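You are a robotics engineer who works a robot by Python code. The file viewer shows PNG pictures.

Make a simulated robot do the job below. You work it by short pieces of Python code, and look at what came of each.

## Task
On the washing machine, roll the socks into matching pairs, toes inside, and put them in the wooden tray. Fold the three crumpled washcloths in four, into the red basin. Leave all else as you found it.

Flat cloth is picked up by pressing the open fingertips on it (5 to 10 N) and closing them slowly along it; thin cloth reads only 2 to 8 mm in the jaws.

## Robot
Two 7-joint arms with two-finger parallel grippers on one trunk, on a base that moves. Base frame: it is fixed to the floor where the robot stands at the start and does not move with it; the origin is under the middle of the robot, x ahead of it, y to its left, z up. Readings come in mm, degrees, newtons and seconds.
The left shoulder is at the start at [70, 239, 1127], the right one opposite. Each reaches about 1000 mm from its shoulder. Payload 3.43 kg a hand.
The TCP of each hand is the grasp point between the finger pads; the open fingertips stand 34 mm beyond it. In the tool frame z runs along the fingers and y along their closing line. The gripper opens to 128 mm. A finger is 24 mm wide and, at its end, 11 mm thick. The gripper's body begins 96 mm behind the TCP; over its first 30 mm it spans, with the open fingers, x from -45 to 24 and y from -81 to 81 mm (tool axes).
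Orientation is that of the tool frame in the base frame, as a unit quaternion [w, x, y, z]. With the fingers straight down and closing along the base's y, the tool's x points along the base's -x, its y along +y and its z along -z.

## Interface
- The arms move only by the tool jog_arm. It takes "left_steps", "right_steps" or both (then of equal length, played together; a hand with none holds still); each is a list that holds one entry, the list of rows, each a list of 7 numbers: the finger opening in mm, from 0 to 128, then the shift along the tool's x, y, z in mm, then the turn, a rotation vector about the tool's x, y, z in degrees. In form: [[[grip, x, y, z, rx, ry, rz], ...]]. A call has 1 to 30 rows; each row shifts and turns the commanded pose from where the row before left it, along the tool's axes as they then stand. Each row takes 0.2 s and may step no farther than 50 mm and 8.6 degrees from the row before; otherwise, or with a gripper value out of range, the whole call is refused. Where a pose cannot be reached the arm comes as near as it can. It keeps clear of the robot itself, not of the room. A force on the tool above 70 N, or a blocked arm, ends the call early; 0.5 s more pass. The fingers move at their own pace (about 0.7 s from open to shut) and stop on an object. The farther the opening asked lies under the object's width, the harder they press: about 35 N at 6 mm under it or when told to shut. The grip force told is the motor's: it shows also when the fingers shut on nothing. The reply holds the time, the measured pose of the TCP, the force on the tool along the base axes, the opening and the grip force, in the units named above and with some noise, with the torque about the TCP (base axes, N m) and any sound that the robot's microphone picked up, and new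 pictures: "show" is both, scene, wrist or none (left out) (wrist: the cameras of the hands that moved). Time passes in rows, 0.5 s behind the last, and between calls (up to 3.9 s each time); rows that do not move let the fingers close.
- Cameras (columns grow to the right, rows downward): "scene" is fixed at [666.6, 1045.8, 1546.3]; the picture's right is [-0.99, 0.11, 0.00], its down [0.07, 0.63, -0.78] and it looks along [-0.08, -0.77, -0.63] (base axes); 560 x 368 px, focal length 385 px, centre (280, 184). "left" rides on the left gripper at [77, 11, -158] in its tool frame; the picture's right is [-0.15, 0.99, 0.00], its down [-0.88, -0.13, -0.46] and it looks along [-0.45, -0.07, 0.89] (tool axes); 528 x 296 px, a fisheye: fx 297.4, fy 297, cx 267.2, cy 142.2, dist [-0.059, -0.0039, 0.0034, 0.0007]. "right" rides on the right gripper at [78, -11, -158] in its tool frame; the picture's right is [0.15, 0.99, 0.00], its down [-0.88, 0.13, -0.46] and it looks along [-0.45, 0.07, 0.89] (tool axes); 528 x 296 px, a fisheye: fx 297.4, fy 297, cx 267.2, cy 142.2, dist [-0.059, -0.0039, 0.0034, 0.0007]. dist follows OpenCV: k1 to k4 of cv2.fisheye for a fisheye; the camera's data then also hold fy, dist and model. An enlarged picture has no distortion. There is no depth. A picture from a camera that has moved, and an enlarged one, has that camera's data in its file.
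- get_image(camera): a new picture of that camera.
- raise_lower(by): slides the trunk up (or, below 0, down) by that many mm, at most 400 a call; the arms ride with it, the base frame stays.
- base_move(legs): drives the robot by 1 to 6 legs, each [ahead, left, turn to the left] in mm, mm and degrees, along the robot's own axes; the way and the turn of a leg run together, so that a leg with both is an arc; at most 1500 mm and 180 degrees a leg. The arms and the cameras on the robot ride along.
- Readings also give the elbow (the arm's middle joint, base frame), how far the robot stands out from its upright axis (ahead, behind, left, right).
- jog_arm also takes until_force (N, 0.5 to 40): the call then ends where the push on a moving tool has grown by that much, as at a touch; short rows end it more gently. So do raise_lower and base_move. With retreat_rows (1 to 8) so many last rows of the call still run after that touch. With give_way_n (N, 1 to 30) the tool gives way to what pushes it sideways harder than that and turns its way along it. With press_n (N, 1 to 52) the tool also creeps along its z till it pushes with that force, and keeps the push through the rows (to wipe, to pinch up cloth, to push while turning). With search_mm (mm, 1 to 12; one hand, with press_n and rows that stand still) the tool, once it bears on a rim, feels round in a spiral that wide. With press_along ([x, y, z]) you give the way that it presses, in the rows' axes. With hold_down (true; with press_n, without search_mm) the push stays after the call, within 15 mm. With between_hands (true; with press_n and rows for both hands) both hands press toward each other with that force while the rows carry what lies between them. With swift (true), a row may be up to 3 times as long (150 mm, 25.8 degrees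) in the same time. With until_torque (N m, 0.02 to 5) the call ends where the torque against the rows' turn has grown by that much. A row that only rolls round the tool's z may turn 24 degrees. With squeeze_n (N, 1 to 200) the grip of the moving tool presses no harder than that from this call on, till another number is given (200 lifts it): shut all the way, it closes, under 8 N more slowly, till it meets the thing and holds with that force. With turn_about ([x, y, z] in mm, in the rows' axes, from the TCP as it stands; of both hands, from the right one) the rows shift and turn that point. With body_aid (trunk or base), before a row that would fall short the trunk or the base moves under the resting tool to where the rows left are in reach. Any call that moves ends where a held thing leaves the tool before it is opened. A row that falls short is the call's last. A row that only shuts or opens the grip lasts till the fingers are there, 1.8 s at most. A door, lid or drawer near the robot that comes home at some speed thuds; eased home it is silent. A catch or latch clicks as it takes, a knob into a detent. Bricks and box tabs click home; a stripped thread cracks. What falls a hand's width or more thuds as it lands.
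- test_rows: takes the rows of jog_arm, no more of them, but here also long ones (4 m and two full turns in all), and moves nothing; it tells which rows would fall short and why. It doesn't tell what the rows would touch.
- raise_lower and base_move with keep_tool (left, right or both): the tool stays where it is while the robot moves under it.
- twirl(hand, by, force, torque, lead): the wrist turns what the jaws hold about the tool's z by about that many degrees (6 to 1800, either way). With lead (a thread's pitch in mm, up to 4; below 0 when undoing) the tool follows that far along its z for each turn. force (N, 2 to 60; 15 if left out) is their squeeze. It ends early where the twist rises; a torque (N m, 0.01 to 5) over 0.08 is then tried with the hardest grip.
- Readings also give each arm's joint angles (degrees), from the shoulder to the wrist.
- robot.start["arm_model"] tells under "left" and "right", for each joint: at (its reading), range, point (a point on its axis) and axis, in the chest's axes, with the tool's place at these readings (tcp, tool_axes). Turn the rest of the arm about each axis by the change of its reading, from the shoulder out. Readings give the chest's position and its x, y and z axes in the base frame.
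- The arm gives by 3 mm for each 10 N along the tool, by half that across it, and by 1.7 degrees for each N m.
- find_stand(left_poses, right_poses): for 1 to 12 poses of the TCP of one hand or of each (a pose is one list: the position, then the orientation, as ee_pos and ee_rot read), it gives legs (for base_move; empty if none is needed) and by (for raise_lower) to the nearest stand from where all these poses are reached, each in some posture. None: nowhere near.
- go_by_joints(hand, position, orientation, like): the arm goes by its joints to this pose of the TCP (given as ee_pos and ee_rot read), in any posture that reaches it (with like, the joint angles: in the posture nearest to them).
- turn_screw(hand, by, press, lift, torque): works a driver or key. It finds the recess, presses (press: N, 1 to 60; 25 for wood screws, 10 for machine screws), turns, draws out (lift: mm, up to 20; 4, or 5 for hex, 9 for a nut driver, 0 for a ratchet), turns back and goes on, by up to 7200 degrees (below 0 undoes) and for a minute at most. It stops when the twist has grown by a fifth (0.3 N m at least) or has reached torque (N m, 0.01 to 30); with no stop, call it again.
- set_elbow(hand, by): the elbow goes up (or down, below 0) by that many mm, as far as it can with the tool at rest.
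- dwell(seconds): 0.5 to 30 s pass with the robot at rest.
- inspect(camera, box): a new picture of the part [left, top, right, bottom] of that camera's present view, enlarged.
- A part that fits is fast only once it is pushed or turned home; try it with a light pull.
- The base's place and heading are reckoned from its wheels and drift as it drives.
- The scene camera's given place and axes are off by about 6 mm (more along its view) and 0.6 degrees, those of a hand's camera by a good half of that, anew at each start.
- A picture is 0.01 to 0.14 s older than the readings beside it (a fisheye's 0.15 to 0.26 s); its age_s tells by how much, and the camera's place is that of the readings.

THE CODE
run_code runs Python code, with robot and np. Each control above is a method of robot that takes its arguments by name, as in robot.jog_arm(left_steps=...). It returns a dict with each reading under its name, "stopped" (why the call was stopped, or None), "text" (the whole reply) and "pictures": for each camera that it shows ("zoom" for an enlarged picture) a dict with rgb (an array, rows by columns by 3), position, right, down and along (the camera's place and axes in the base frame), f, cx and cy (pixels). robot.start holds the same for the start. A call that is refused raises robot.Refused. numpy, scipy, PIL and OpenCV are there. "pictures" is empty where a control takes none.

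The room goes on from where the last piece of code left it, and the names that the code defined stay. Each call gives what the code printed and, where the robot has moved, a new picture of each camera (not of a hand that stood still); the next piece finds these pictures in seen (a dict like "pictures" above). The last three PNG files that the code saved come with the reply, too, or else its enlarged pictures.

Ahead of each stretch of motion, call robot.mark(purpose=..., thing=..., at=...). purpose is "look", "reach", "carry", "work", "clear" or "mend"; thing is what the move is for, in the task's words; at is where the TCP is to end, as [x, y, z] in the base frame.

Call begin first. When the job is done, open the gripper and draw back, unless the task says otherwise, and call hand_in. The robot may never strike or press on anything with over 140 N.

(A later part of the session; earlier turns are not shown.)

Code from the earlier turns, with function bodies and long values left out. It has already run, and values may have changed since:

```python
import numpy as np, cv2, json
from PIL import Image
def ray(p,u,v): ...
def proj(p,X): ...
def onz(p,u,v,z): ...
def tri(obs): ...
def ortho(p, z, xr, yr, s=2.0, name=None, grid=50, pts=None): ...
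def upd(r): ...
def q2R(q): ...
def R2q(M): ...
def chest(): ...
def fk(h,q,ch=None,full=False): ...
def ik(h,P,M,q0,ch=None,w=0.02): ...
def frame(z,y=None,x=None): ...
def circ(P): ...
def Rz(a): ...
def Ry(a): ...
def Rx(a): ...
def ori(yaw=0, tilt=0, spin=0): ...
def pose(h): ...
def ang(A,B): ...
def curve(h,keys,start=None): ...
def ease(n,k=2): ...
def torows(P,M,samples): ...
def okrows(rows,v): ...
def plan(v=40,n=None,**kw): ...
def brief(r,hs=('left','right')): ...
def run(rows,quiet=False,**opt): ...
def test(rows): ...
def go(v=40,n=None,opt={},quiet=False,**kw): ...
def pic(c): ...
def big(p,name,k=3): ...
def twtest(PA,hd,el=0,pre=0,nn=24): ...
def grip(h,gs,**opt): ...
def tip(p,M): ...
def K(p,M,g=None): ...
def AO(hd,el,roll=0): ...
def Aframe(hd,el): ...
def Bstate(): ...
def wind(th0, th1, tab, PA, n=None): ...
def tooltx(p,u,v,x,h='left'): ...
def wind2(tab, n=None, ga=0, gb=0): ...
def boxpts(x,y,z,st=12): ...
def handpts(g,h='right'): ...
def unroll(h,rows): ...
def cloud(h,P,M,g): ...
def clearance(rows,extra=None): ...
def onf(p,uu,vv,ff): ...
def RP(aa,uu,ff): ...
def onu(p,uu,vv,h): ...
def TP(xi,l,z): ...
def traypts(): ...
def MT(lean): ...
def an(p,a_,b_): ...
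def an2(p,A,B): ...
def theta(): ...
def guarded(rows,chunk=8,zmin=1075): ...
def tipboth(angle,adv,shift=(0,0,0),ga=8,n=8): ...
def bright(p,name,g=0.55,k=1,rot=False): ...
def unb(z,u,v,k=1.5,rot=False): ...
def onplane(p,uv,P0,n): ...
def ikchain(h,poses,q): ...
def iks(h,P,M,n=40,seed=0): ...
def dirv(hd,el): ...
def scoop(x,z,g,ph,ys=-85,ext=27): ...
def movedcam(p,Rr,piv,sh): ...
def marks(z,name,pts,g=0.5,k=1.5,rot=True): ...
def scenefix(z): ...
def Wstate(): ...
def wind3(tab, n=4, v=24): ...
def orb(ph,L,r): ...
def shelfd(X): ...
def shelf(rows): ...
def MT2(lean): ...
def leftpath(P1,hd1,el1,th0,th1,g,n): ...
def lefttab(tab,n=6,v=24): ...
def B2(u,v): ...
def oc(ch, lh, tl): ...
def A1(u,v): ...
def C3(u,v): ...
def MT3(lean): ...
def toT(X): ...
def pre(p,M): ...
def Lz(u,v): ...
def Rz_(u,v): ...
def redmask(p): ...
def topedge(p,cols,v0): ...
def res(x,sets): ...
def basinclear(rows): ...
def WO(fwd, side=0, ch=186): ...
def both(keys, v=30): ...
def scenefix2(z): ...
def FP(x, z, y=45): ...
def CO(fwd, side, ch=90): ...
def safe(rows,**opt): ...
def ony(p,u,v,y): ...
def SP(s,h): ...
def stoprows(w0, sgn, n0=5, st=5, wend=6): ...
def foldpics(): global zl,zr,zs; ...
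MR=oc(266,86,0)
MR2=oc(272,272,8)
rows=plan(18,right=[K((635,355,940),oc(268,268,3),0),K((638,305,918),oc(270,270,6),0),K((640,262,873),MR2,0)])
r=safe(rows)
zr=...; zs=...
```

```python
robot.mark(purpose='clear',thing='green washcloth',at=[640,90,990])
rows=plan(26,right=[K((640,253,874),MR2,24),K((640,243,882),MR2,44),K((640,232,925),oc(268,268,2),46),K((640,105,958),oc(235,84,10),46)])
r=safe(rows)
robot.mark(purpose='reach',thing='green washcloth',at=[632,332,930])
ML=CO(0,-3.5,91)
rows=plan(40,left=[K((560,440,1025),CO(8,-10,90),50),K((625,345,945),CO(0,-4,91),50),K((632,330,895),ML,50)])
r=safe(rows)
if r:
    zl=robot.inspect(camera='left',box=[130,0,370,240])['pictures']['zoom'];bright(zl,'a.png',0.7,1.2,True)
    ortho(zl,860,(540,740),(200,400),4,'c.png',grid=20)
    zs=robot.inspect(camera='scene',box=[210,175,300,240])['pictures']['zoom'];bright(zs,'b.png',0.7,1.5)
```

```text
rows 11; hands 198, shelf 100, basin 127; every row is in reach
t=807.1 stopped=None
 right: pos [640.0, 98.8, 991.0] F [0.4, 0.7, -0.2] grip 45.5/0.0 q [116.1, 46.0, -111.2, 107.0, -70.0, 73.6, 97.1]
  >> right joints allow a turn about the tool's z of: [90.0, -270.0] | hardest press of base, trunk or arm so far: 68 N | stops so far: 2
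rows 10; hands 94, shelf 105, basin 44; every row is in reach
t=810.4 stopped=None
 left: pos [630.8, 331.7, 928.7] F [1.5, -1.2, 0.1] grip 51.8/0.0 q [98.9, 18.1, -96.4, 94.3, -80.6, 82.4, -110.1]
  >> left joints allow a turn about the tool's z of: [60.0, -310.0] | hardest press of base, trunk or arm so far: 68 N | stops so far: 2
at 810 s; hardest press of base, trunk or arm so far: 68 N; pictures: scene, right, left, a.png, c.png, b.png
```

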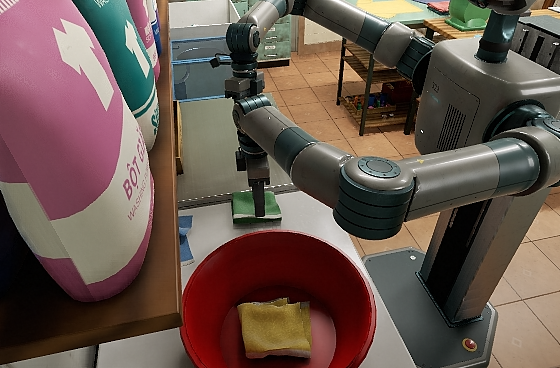

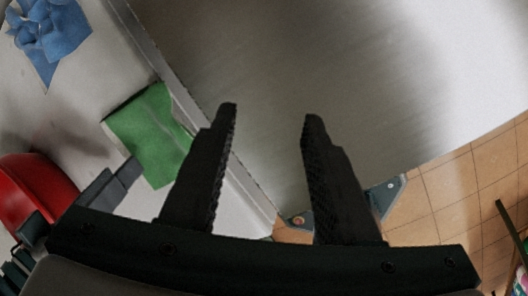

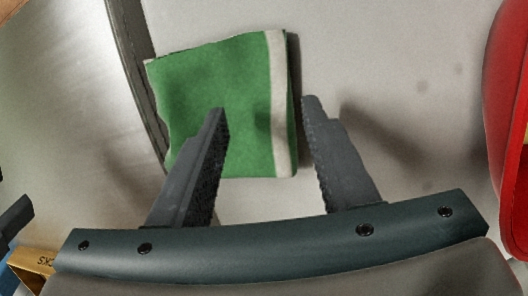

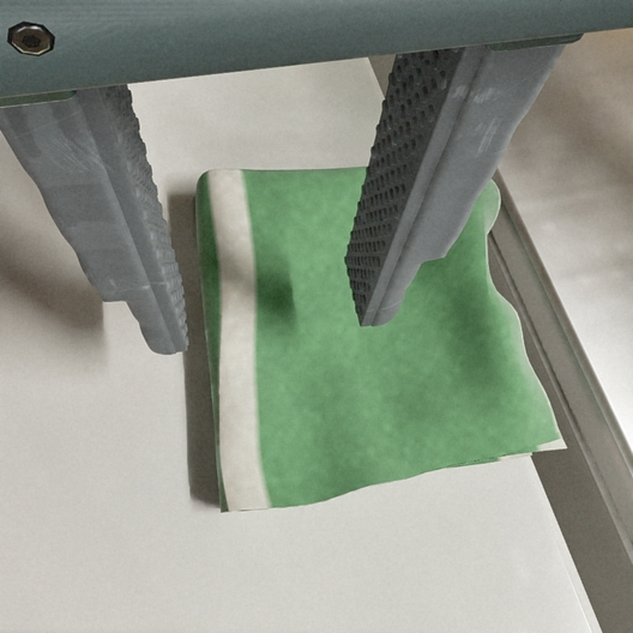

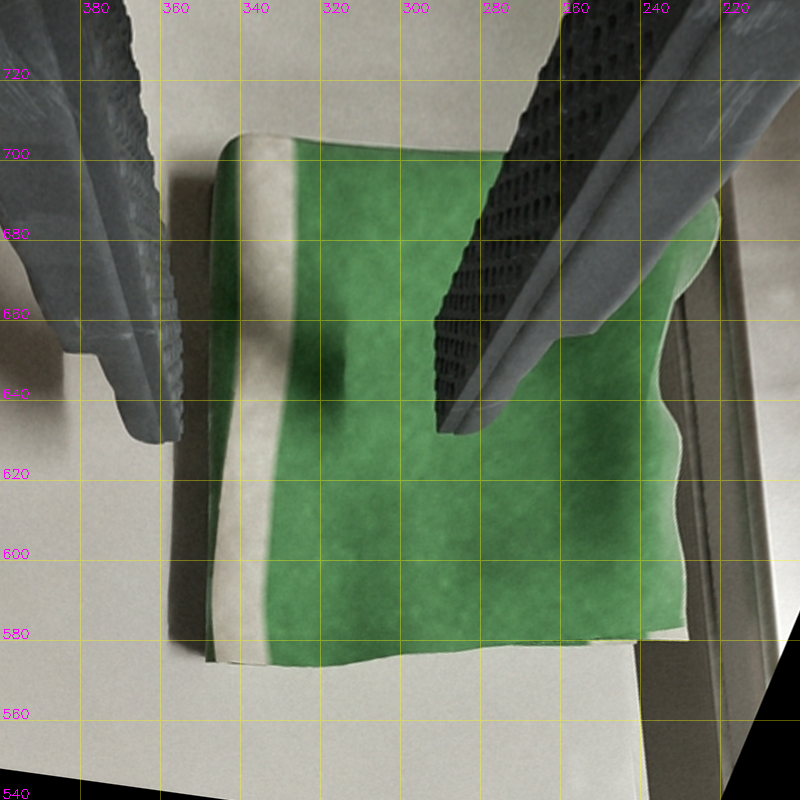

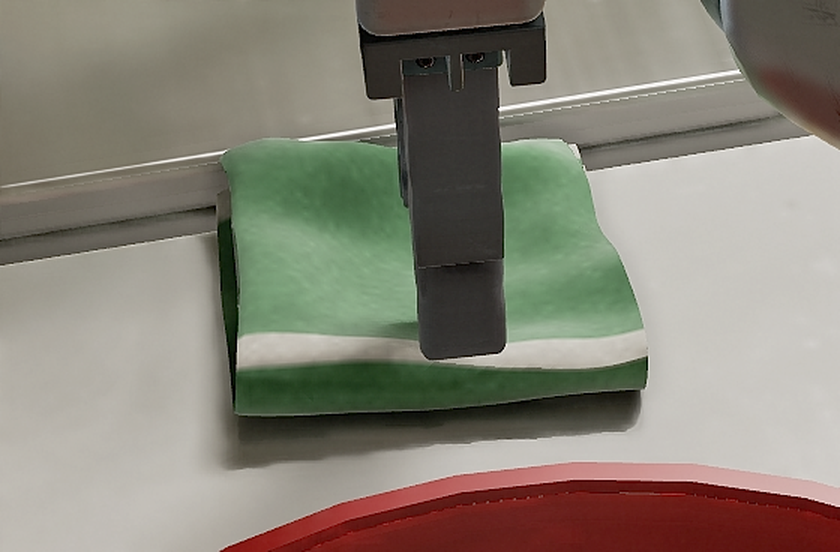

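```python
robot.mark(purpose='reach',thing='green washcloth',at=[636,311,887])
r=run(plan(15,left=[K((636,329,857),ML,48)]),quiet=True)
r=run({'left':stoprows(48,-1)},press_n=7,squeeze_n=20)
zl=robot.inspect(camera='left',box=[130,0,370,240])['pictures']['zoom'];bright(zl,'a.png',0.7,1.2,True)
zs=robot.inspect(camera='scene',box=[210,175,300,240])['pictures']['zoom'];bright(zs,'b.png',0.7,1.5)
```

```text
t=815.1 stopped=None
 left: pos [636.6, 309.9, 887.1] F [1.3, 1.3, 7.9] grip 7.3/21.5 q [95.3, 15.3, -97.7, 92.2, -84.4, 79.8, -108.6]
  >> left joints allow a turn about the tool's z of: [60.0, -300.0] | hardest press of base, trunk or arm so far: 68 N | stops so far: 2
at 815 s; hardest press of base, trunk or arm so far: 68 N; pictures: scene, left, a.png, b.png
```

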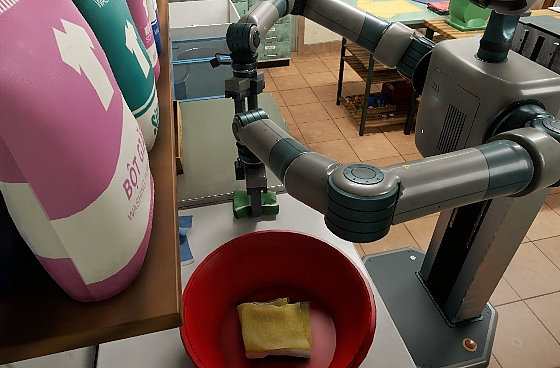

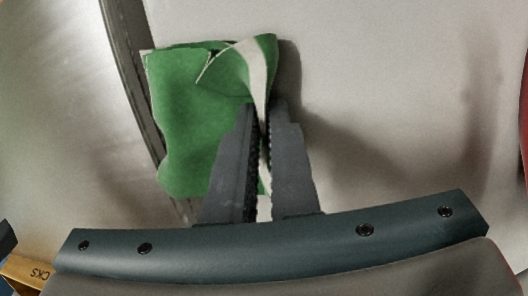

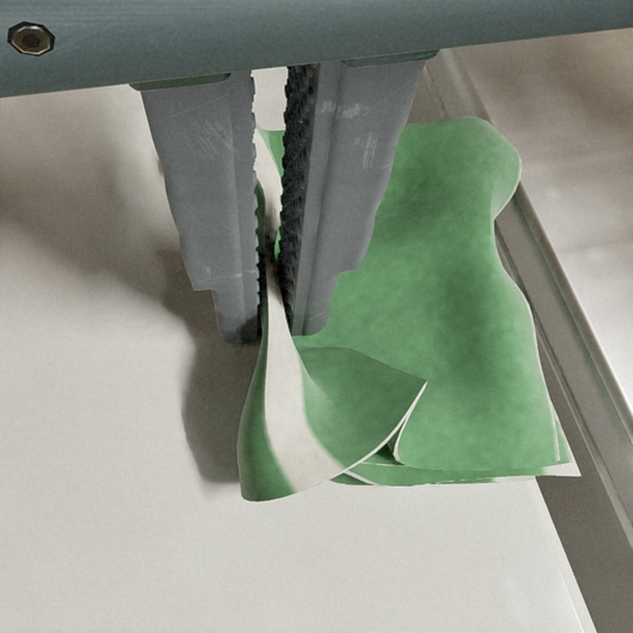

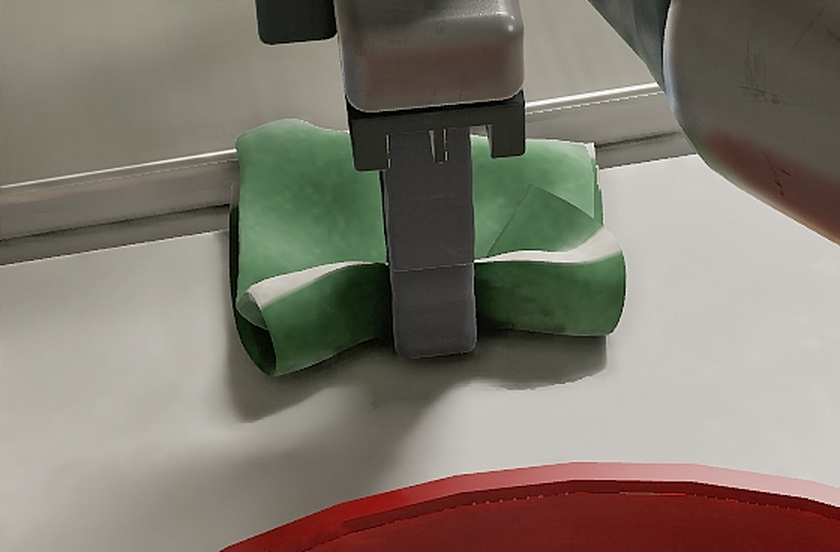

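```python
robot.mark(purpose='carry',thing='green washcloth',at=[625,725,1025])
rows=plan(36,left=[K((634,314,935),CO(0,-2,96),0),K((625,385,1060),CO(0,0,130),0),K((612,520,1095),CO(0,0,185),0),K((612,660,1075),CO(0,0,240),0),K((622,722,990),oc(270,90,4),0)])
r=safe(rows)
if r:
    pl=pic('left');ortho(pl,865,(470,770),(490,800),2.5,'a.png')
    zs=robot.inspect(camera='scene',box=[180,215,380,368])['pictures']['zoom'];bright(zs,'b.png',0.6,1.5)
    zl=robot.inspect(camera='left',box=[170,0,430,220])['pictures']['zoom'];bright(zl,'c.png',0.6,1.3)
```

```text
rows 27; hands 68, shelf 37, basin 68; every row is in reach
t=821.7 stopped=None
 left: pos [623.9, 718.7, 1020.8] F [1.3, -0.3, -0.2] grip 4.6/21.6 q [120.7, 49.3, -117.8, 89.7, -74.2, 88.8, 28.9]
  >> left joints allow a turn about the tool's z of: [200.0, -150.0] | hardest press of base, trunk or arm so far: 68 N | stops so far: 2
at 822 s; hardest press of base, trunk or arm so far: 68 N; pictures: scene, left, a.png, b.png, c.png
```

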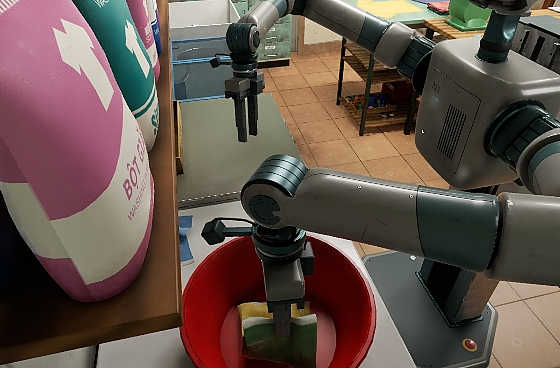

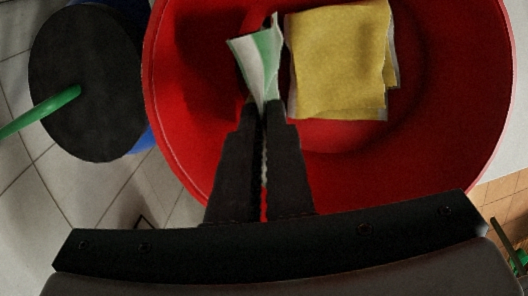

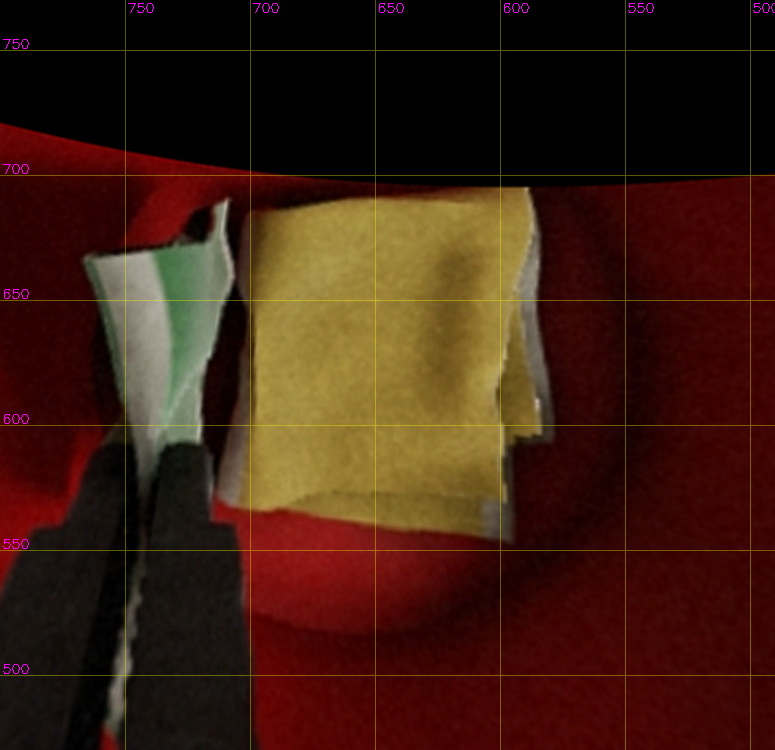

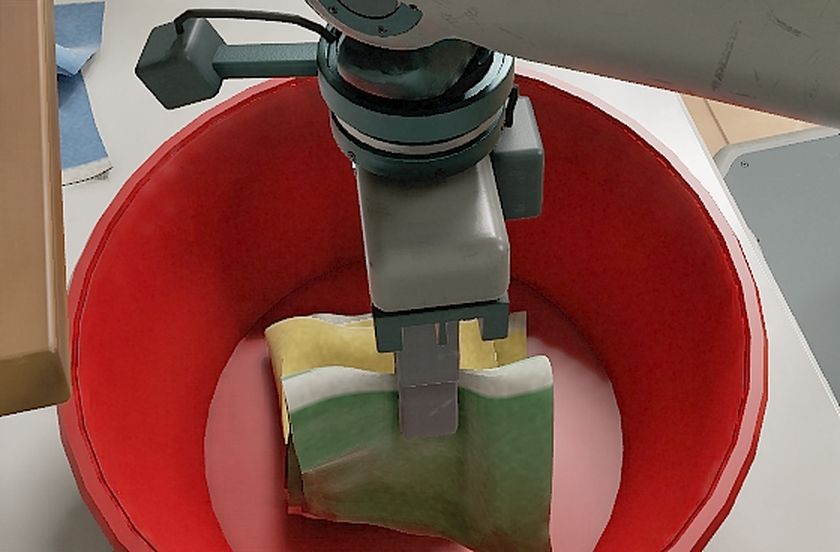

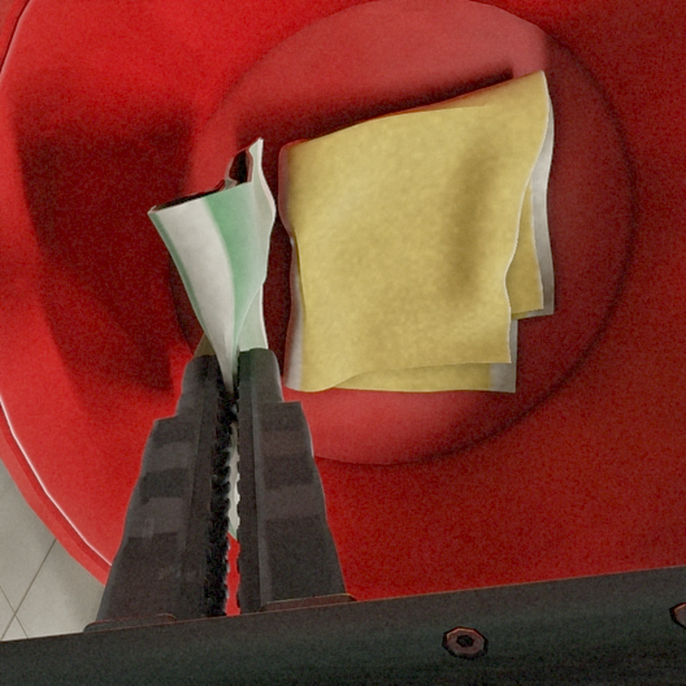

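```python
robot.mark(purpose='carry',thing='green washcloth',at=[627,620,918])
rows=plan(14,left=[K((625,722,962),oc(270,90,12),0),K((626,690,957),oc(270,90,16),0),K((627,652,932),oc(270,90,14),0),K((627,624,886),oc(270,90,8),0)])
r=safe(rows)
if r:
    zl=robot.inspect(camera='left',box=[130,0,370,240])['pictures']['zoom'];bright(zl,'a.png',0.6,1.3)
    zs=robot.inspect(camera='scene',box=[200,250,360,368])['pictures']['zoom'];bright(zs,'b.png',0.6,1.5)
```

```text
rows 13; hands 351, shelf 61, basin 42; every row is in reach
t=825.6 stopped=None
 left: pos [627.0, 619.0, 920.5] F [1.3, 0.2, -0.1] grip 4.6/21.4 q [112.0, 41.2, -118.7, 98.9, -81.2, 79.7, 46.5]
  >> left joints allow a turn about the tool's z of: [220.0, -130.0] | hardest press of base, trunk or arm so far: 68 N | stops so far: 2
at 826 s; hardest press of base, trunk or arm so far: 68 N; pictures: scene, left, a.png, b.png
```

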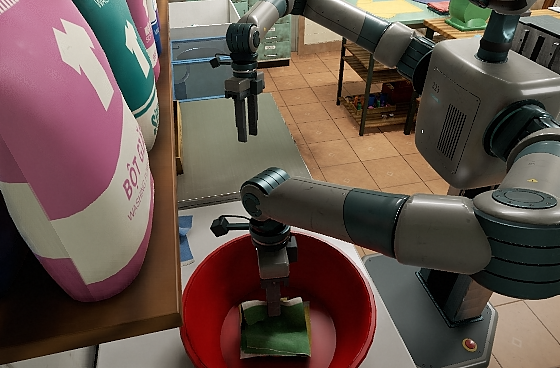

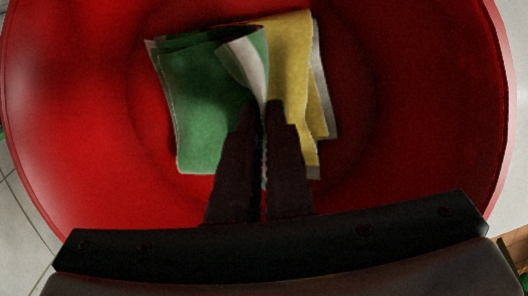

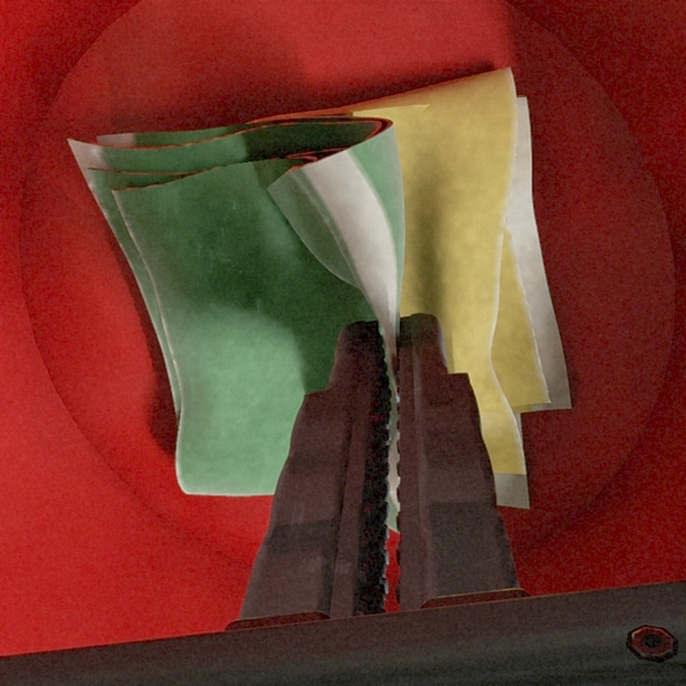

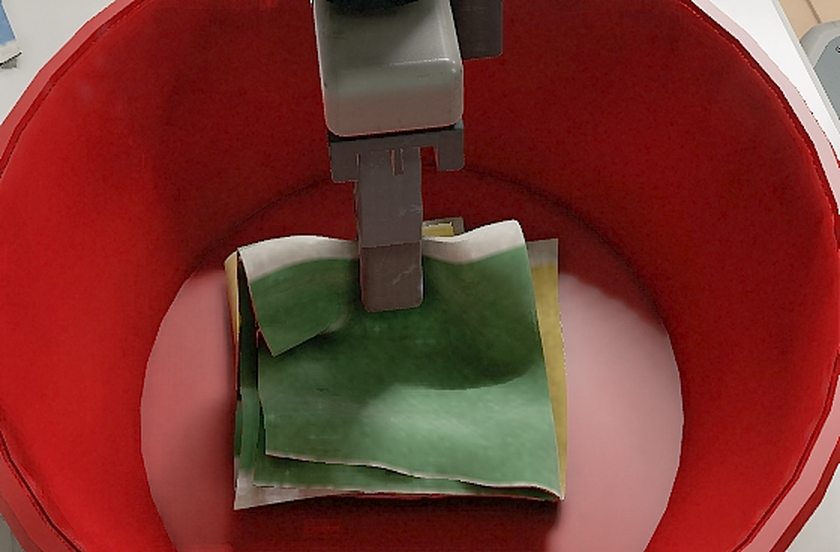

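```python
robot.mark(purpose='clear',thing='green washcloth',at=[625,560,1060])
rows=plan(30,left=[K((627,614,887),oc(270,90,5),24),K((627,603,895),oc(270,90,2),46),K((626,604,945),oc(265,90,0),48),K((622,580,1020),oc(240,60,2),48)])
r=safe(rows)
if r:
    zl=robot.inspect(camera='left',box=[100,0,340,240])['pictures']['zoom'];bright(zl,'a.png',0.6,1.3)
    zs=robot.inspect(camera='scene',box=[200,250,360,368])['pictures']['zoom'];bright(zs,'b.png',0.6,1.5)
```

```text
rows 8; hands 328, shelf 67, basin 44; every row is in reach
t=827.7 stopped=None
 left: pos [621.8, 578.4, 1053.6] F [1.5, 0.0, -0.8] grip 47.9/0.1 q [120.2, 40.3, -110.1, 96.2, -69.8, 88.7, 15.5]
  >> left joints allow a turn about the tool's z of: [190.0, -170.0] | hardest press of base, trunk or arm so far: 68 N | stops so far: 2
at 828 s; hardest press of base, trunk or arm so far: 68 N; pictures: scene, left, a.png, b.png
```

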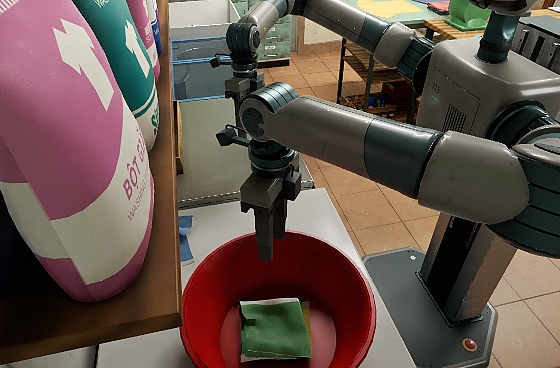

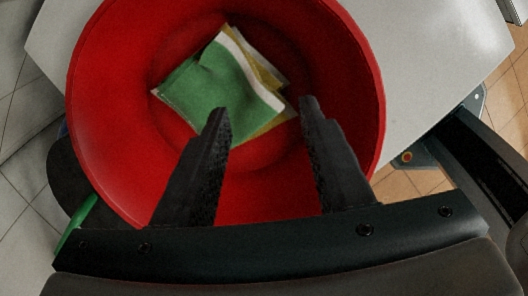

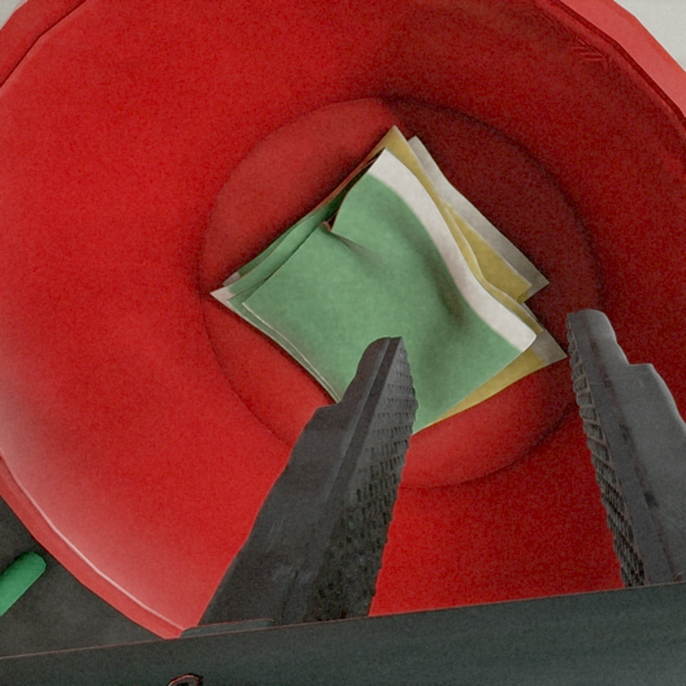

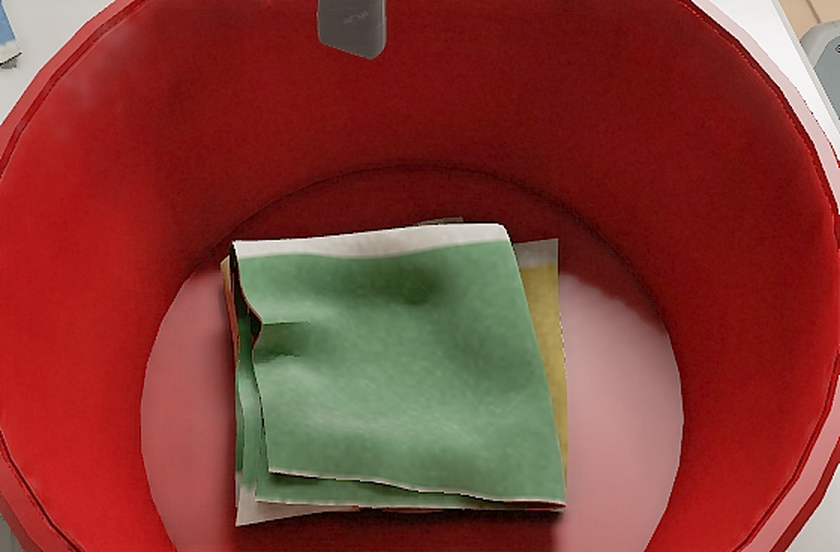

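```python
zb1=robot.inspect(camera='right',box=[0,0,110,100])['pictures']['zoom'];bright(zb1,'a.png',0.7,1.5)
ortho(zb1,853,(760,1020),(250,520),3,'b.png',grid=20)
zs=robot.inspect(camera='scene',box=[170,205,215,275])['pictures']['zoom'];ortho(scenefix2(zs),852,(760,1020),(250,520),3,'c.png',grid=20)
```

```text
at 828 s; hardest press of base, trunk or arm so far: 68 N; pictures: a.png, b.png, c.png
```

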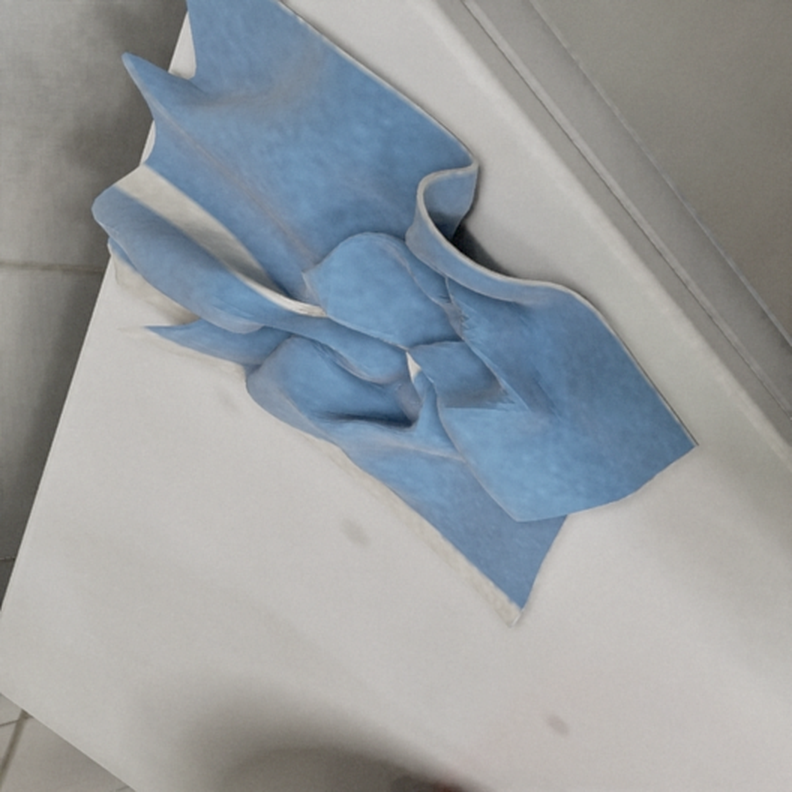

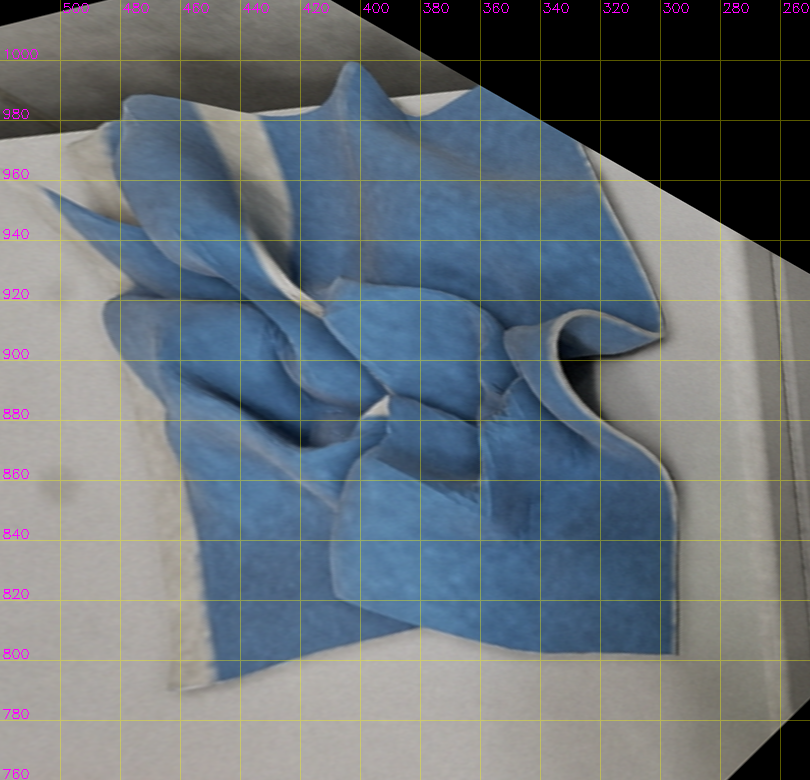

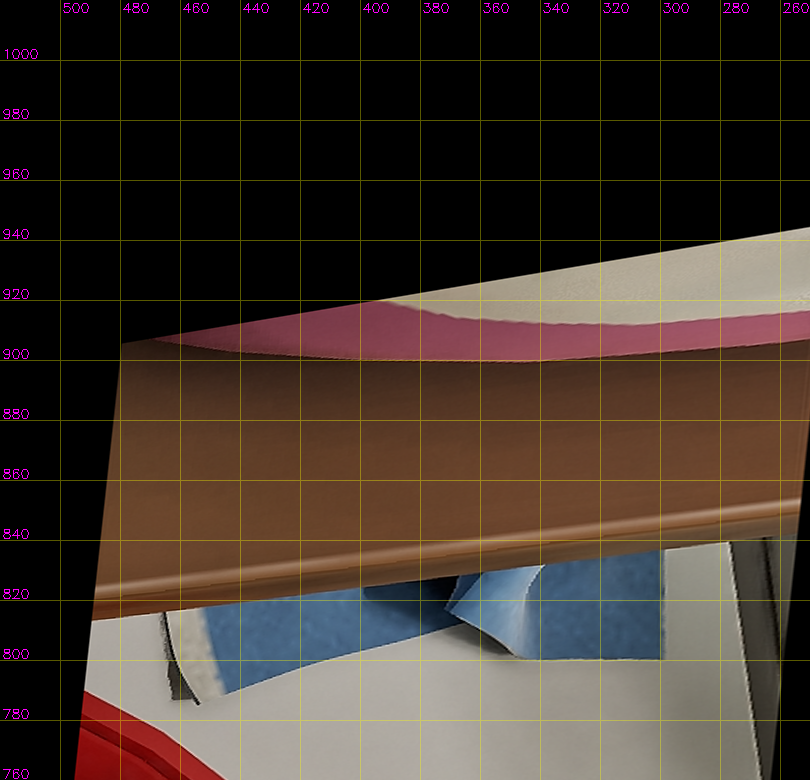

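```python
for sl,sr in[(-8,12),(-10,12),(-6,14),(-10,10)]:
    rows=plan(42,left=[K((660,500,1010),WO(4,-3,212),44),K((735,460,935),WO(6,-6,195),42),K((814,444,885),WO(0,sl,190),42)],
     right=[K((690,200,935),oc(205,70,11),44),K((765,290,905),WO(4,sr,185),42),K((822,318,885),WO(0,sr,181),42)])
    print(sl,sr,[x[0] for x in clearance(rows)][-6:],shelf(rows),basinclear(rows)['left'])
test(rows);
```

```text
-8 12 [126, 92, 63, 40, 29, 25] {'left': [71, 74, 72, 67, 61, 48, 31, 24, 45, 59, 65], 'right': [117, 112, 104, 94, 84, 70, 54, 42, 53, 61, 66]} [62, 52, 41, 36, 28, 6, 21, 32, 48, 39, 37]
-10 12 [126, 92, 64, 44, 34, 31] {'left': [71, 74, 72, 67, 61, 48, 31, 23, 45, 59, 65], 'right': [117, 112, 104, 94, 84, 70, 54, 42, 53, 61, 66]} [62, 52, 41, 36, 28, 7, 21, 32, 46, 36, 33]
-6 14 [128, 96, 66, 42, 28, 23] {'left': [71, 74, 72, 67, 61, 48, 30, 24, 46, 59, 66], 'right': [117, 113, 104, 94, 84, 71, 54, 43, 54, 62, 67]} [62, 52, 41, 36, 28, 6, 21, 33, 49, 42, 40]
-10 10 [124, 87, 58, 40, 30, 27] {'left': [71, 74, 72, 67, 61, 48, 31, 23, 45, 59, 65], 'right': [117, 112, 103, 94, 84, 70, 55, 41, 52, 61, 65]} [62, 52, 41, 36, 28, 7, 21, 32, 46, 36, 33]
every row is in reach
at 828 s; hardest press of base, trunk or arm so far: 68 N; pictures: scene
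```

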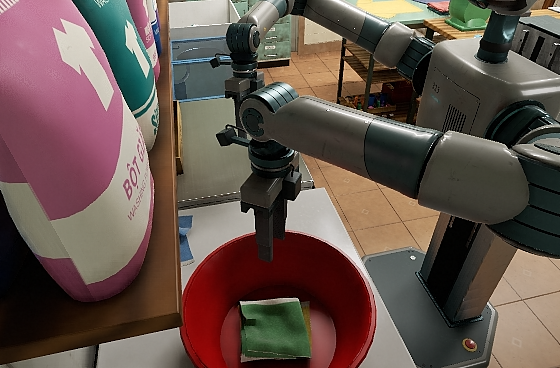

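```python
robot.mark(purpose='reach',thing='blue washcloth',at=[814,449,918])
rows=plan(40,left=[K((640,470,1012),WO(4,0,212),44),K((695,420,935),WO(10,-3,195),42),K((765,432,898),WO(8,-7,191),42),K((814,444,885),WO(0,-10,190),42)],
 right=[K((665,160,945),oc(215,75,11),44),K((705,225,922),WO(8,11,192),44),K((770,285,898),WO(6,11,184),42),K((822,317,885),WO(0,11,181),42)])
print([x[0] for x in clearance(rows)],shelf(rows),basinclear(rows)['left'])
r=safe(rows)
if r:
    zr=robot.inspect(camera='right',box=[140,0,400,260])['pictures']['zoom'];bright(zr,'a.png',0.7,1.2)
    zl=robot.inspect(camera='left',box=[140,0,400,260])['pictures']['zoom'];bright(zl,'b.png',0.7,1.2)
    Image.fromarray(np.hstack([ortho(zl,852,(760,900),(360,500),4,grid=20),ortho(zr,852,(760,900),(250,390),4,grid=20)])).save('c.png')
```

```text
[310, 272, 215, 168, 138, 106, 72, 48, 34, 28, 28, 30] {'left': [71, 76, 79, 79, 81, 88, 88, 71, 50, 54, 62, 65], 'right': [117, 112, 106, 100, 97, 95, 90, 66, 50, 56, 62, 65]} [60, 47, 40, 37, 35, 28, 51, 56, 44, 34, 32, 33]
rows 12; hands 28, shelf 50, basin 28; every row is in reach
t=830.7 stopped=None
 left: pos [813.0, 449.6, 918.5] F [0.9, -1.9, -0.6] grip 41.9/0.1 q [95.8, 14.5, -99.5, 49.9, -72.6, 80.8, -52.3]
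 right: pos [821.9, 311.9, 918.7] F [0.3, 0.3, -0.3] grip 42.6/0.0 q [99.3, 6.3, -110.0, 46.7, -61.8, 75.4, 130.8]
  >> left joints allow a turn about the tool's z of: [120.0, -230.0] | right joints allow a turn about the tool's z of: [50.0, -300.0] | hardest press of base, trunk or arm so far: 68 N | stops so far: 2
at 831 s; hardest press of base, trunk or arm so far: 68 N; pictures: scene, right, left, a.png, b.png, c.png
```

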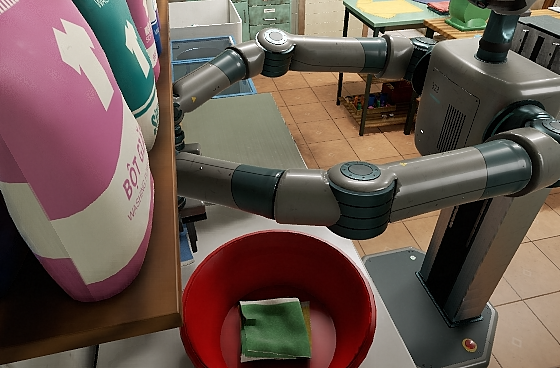

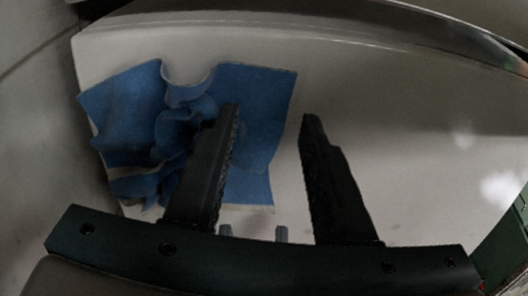

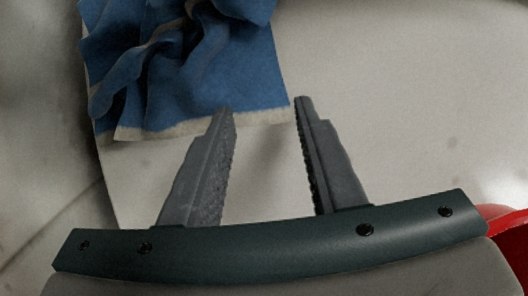

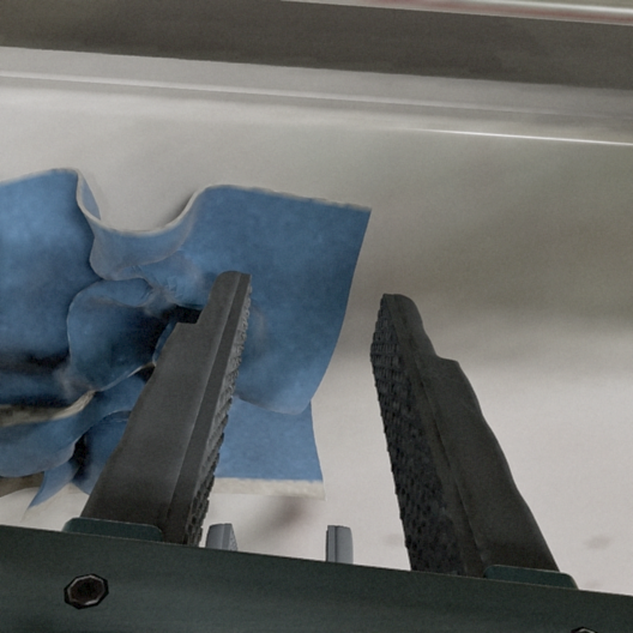

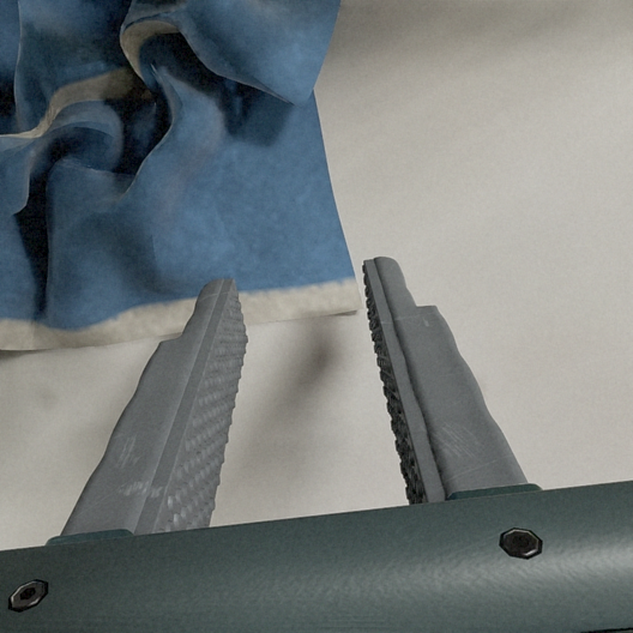

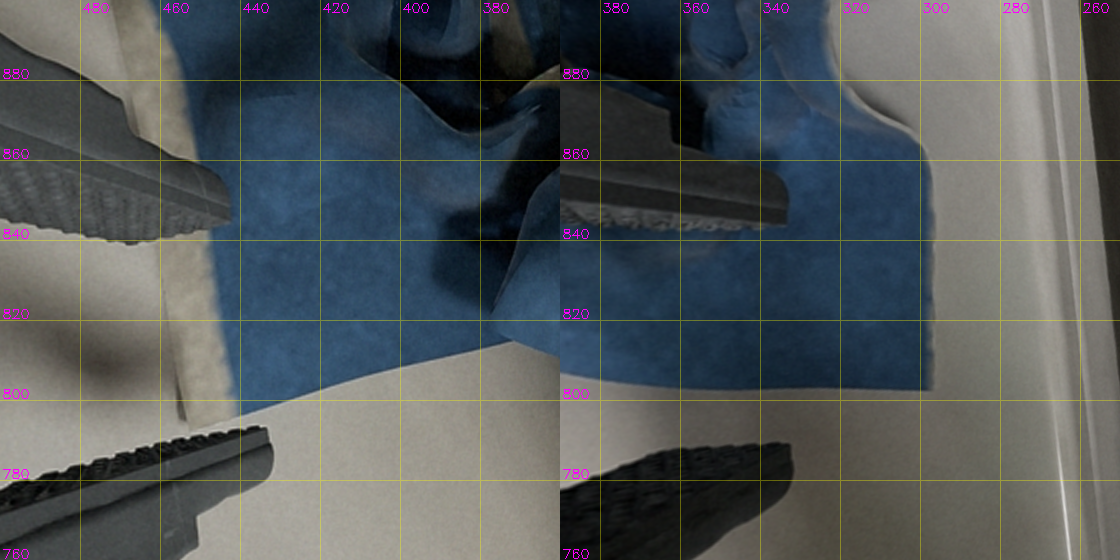

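```python
robot.mark(purpose='reach',thing='blue washcloth',at=[822,444,887])
ML=WO(0,-11,190);MR=WO(0,12,181)
rows=plan(15,left=[K((822,438,856),ML,42)],right=[K((827.5,318,856),MR,42)])
r=safe(rows)
if r:
    gs=[42]*5+[36,29,22,15,0,0,0]
    r=run({h:[[g,0,0,0,0,0,0] for g in gs] for h in('left','right')},press_n=7,squeeze_n=25)
    zr=robot.inspect(camera='right',box=[170,20,370,220])['pictures']['zoom'];bright(zr,'a.png',0.6,1.2)
    zl=robot.inspect(camera='left',box=[160,0,360,200])['pictures']['zoom'];bright(zl,'b.png',0.6,1.2)
```

```text
rows 3; hands 29, shelf 71, basin 21; every row is in reach
t=831.8 stopped=None
 left: pos [821.1, 444.6, 889.4] F [1.3, -1.8, -0.5] grip 41.9/0.1 q [93.2, 12.7, -99.4, 46.3, -73.1, 79.2, -54.3]
 right: pos [827.8, 310.4, 889.2] F [0.0, 0.7, 0.3] grip 42.6/0.2 q [96.7, 5.9, -110.1, 44.9, -62.4, 73.5, 129.3]
  >> left joints allow a turn about the tool's z of: [110.0, -230.0] | right joints allow a turn about the tool's z of: [50.0, -300.0] | hardest press of base, trunk or arm so far: 68 N | stops so far: 2
t=840.1 stopped=None
 left: pos [821.7, 443.5, 886.7] F [2.0, -1.7, 7.5] grip 2.6/21.5 q [92.8, 12.1, -99.3, 45.3, -73.4, 79.1, -54.6]
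 right: pos [827.2, 311.3, 887.7] F [-0.2, 0.9, 6.5] grip 2.3/21.4 q [96.3, 5.7, -110.1, 44.3, -62.4, 73.5, 129.0]
  >> left joints allow a turn about the tool's z of: [110.0, -230.0] | right joints allow a turn about the tool's z of: [50.0, -300.0] | hardest press of base, trunk or arm so far: 68 N | stops so far: 2
at 840 s; hardest press of base, trunk or arm so far: 68 N; pictures: scene, right, left, a.png, b.png
```

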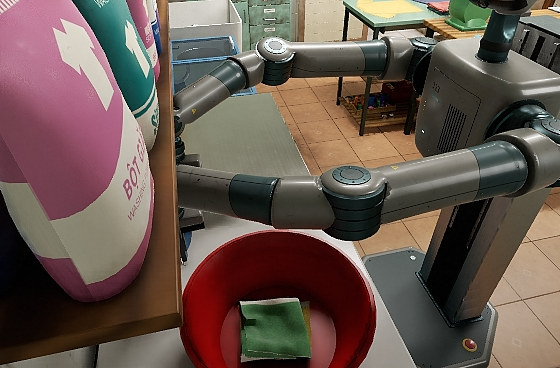

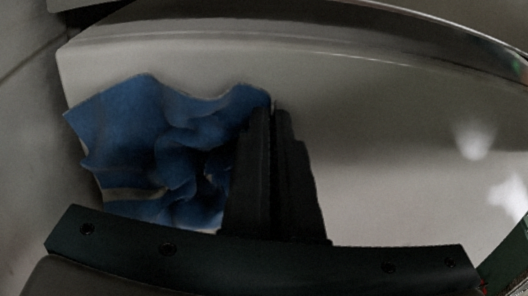

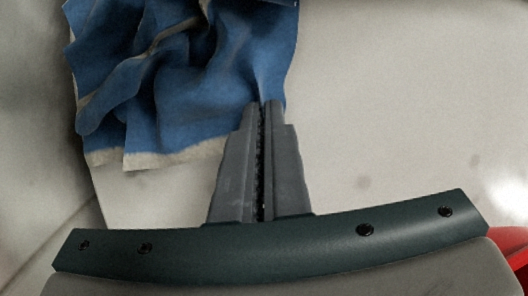

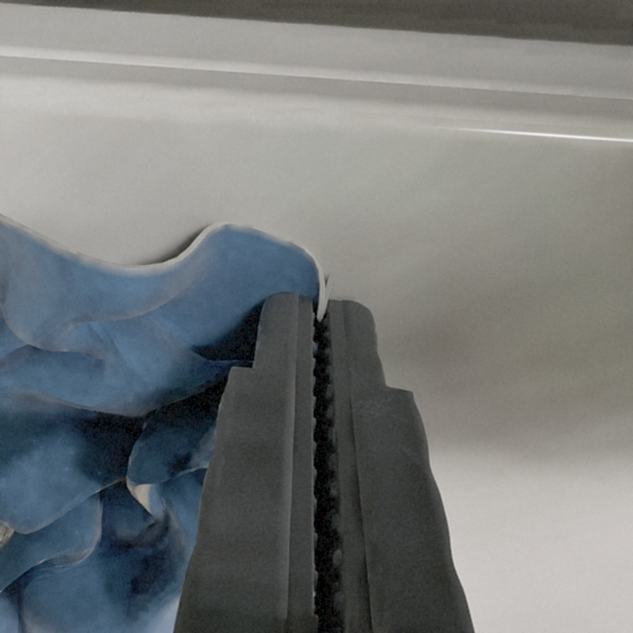

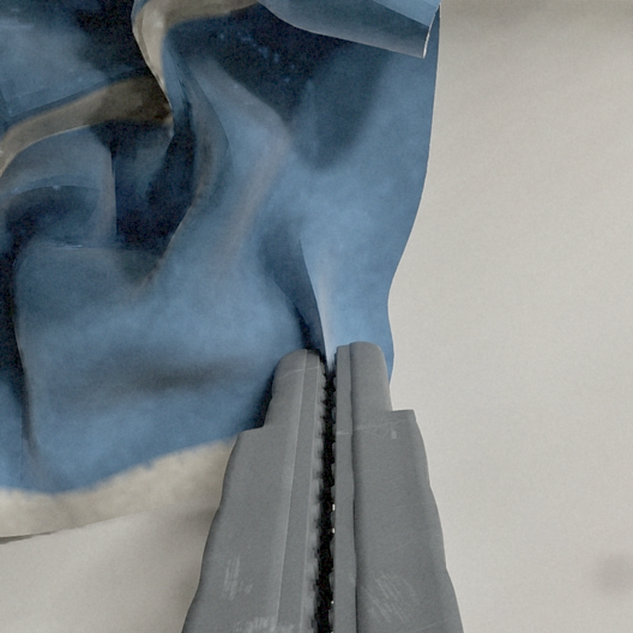

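```python
robot.mark(purpose='carry',thing='blue washcloth',at=[553,133,1125])
rows=both([((790,358,876),140,5,4,-7,12,0),((712,315,908),166,6,6,-3,12,0),((632,262,995),175,6,2,-1,11,0),((578,160,1085),178,6,0,-1,10,0),(FP(562,1094),179,6,0,-1,9,0)],v=36)
print([x[0] for x in clearance(rows)],shelf(rows),basinclear(rows)['left'])
r=safe(rows)
if r:
    zs=robot.inspect(camera='scene',box=[200,40,340,200])['pictures']['zoom'];bright(zs,'a.png',0.7,1.8)
    z3=robot.inspect(camera='right',box=[225,15,325,125])['pictures']['zoom'];bright(z3,'b.png',0.6,1.4)
    z4=robot.inspect(camera='left',box=[200,0,330,130])['pictures']['zoom'];bright(z4,'c.png',0.6,1.4)
```

```text
[29, 35, 42, 46, 49, 50, 49, 48, 48, 48, 48, 48, 48, 48, 48, 48] {'left': [90, 76, 62, 62, 77, 89, 102, 114, 122, 134, 144, 152, 162, 172, 177, 180], 'right': [89, 77, 63, 62, 77, 90, 107, 117, 123, 136, 145, 155, 165, 175, 181, 183]} [19, 19, 32, 48, 72, 87, 99, 116, 143, 178, 215, 248, 281, 318, 344, 357]
rows 16; hands 29, shelf 62, basin 19; every row is in reach
t=844.7 stopped=None
 left: pos [553.3, 130.2, 1123.9] F [1.3, -0.5, -1.0] grip 2.6/21.3 q [119.9, -6.9, -91.7, 76.9, -59.6, 90.6, -6.2]
 right: pos [571.6, -53.0, 1123.1] F [0.0, 0.5, 0.4] grip 2.3/21.4 q [134.3, 62.3, -111.4, 107.0, -59.2, 95.5, 134.7]
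  >> left joints allow a turn about the tool's z of: [170.0, -180.0] | right joints allow a turn about the tool's z of: [40.0, -310.0] | hardest press of base, trunk or arm so far: 68 N | stops so far: 2
at 846 s; hardest press of base, trunk or arm so far: 68 N; pictures: scene, right, left, a.png, b.png, c.png
```

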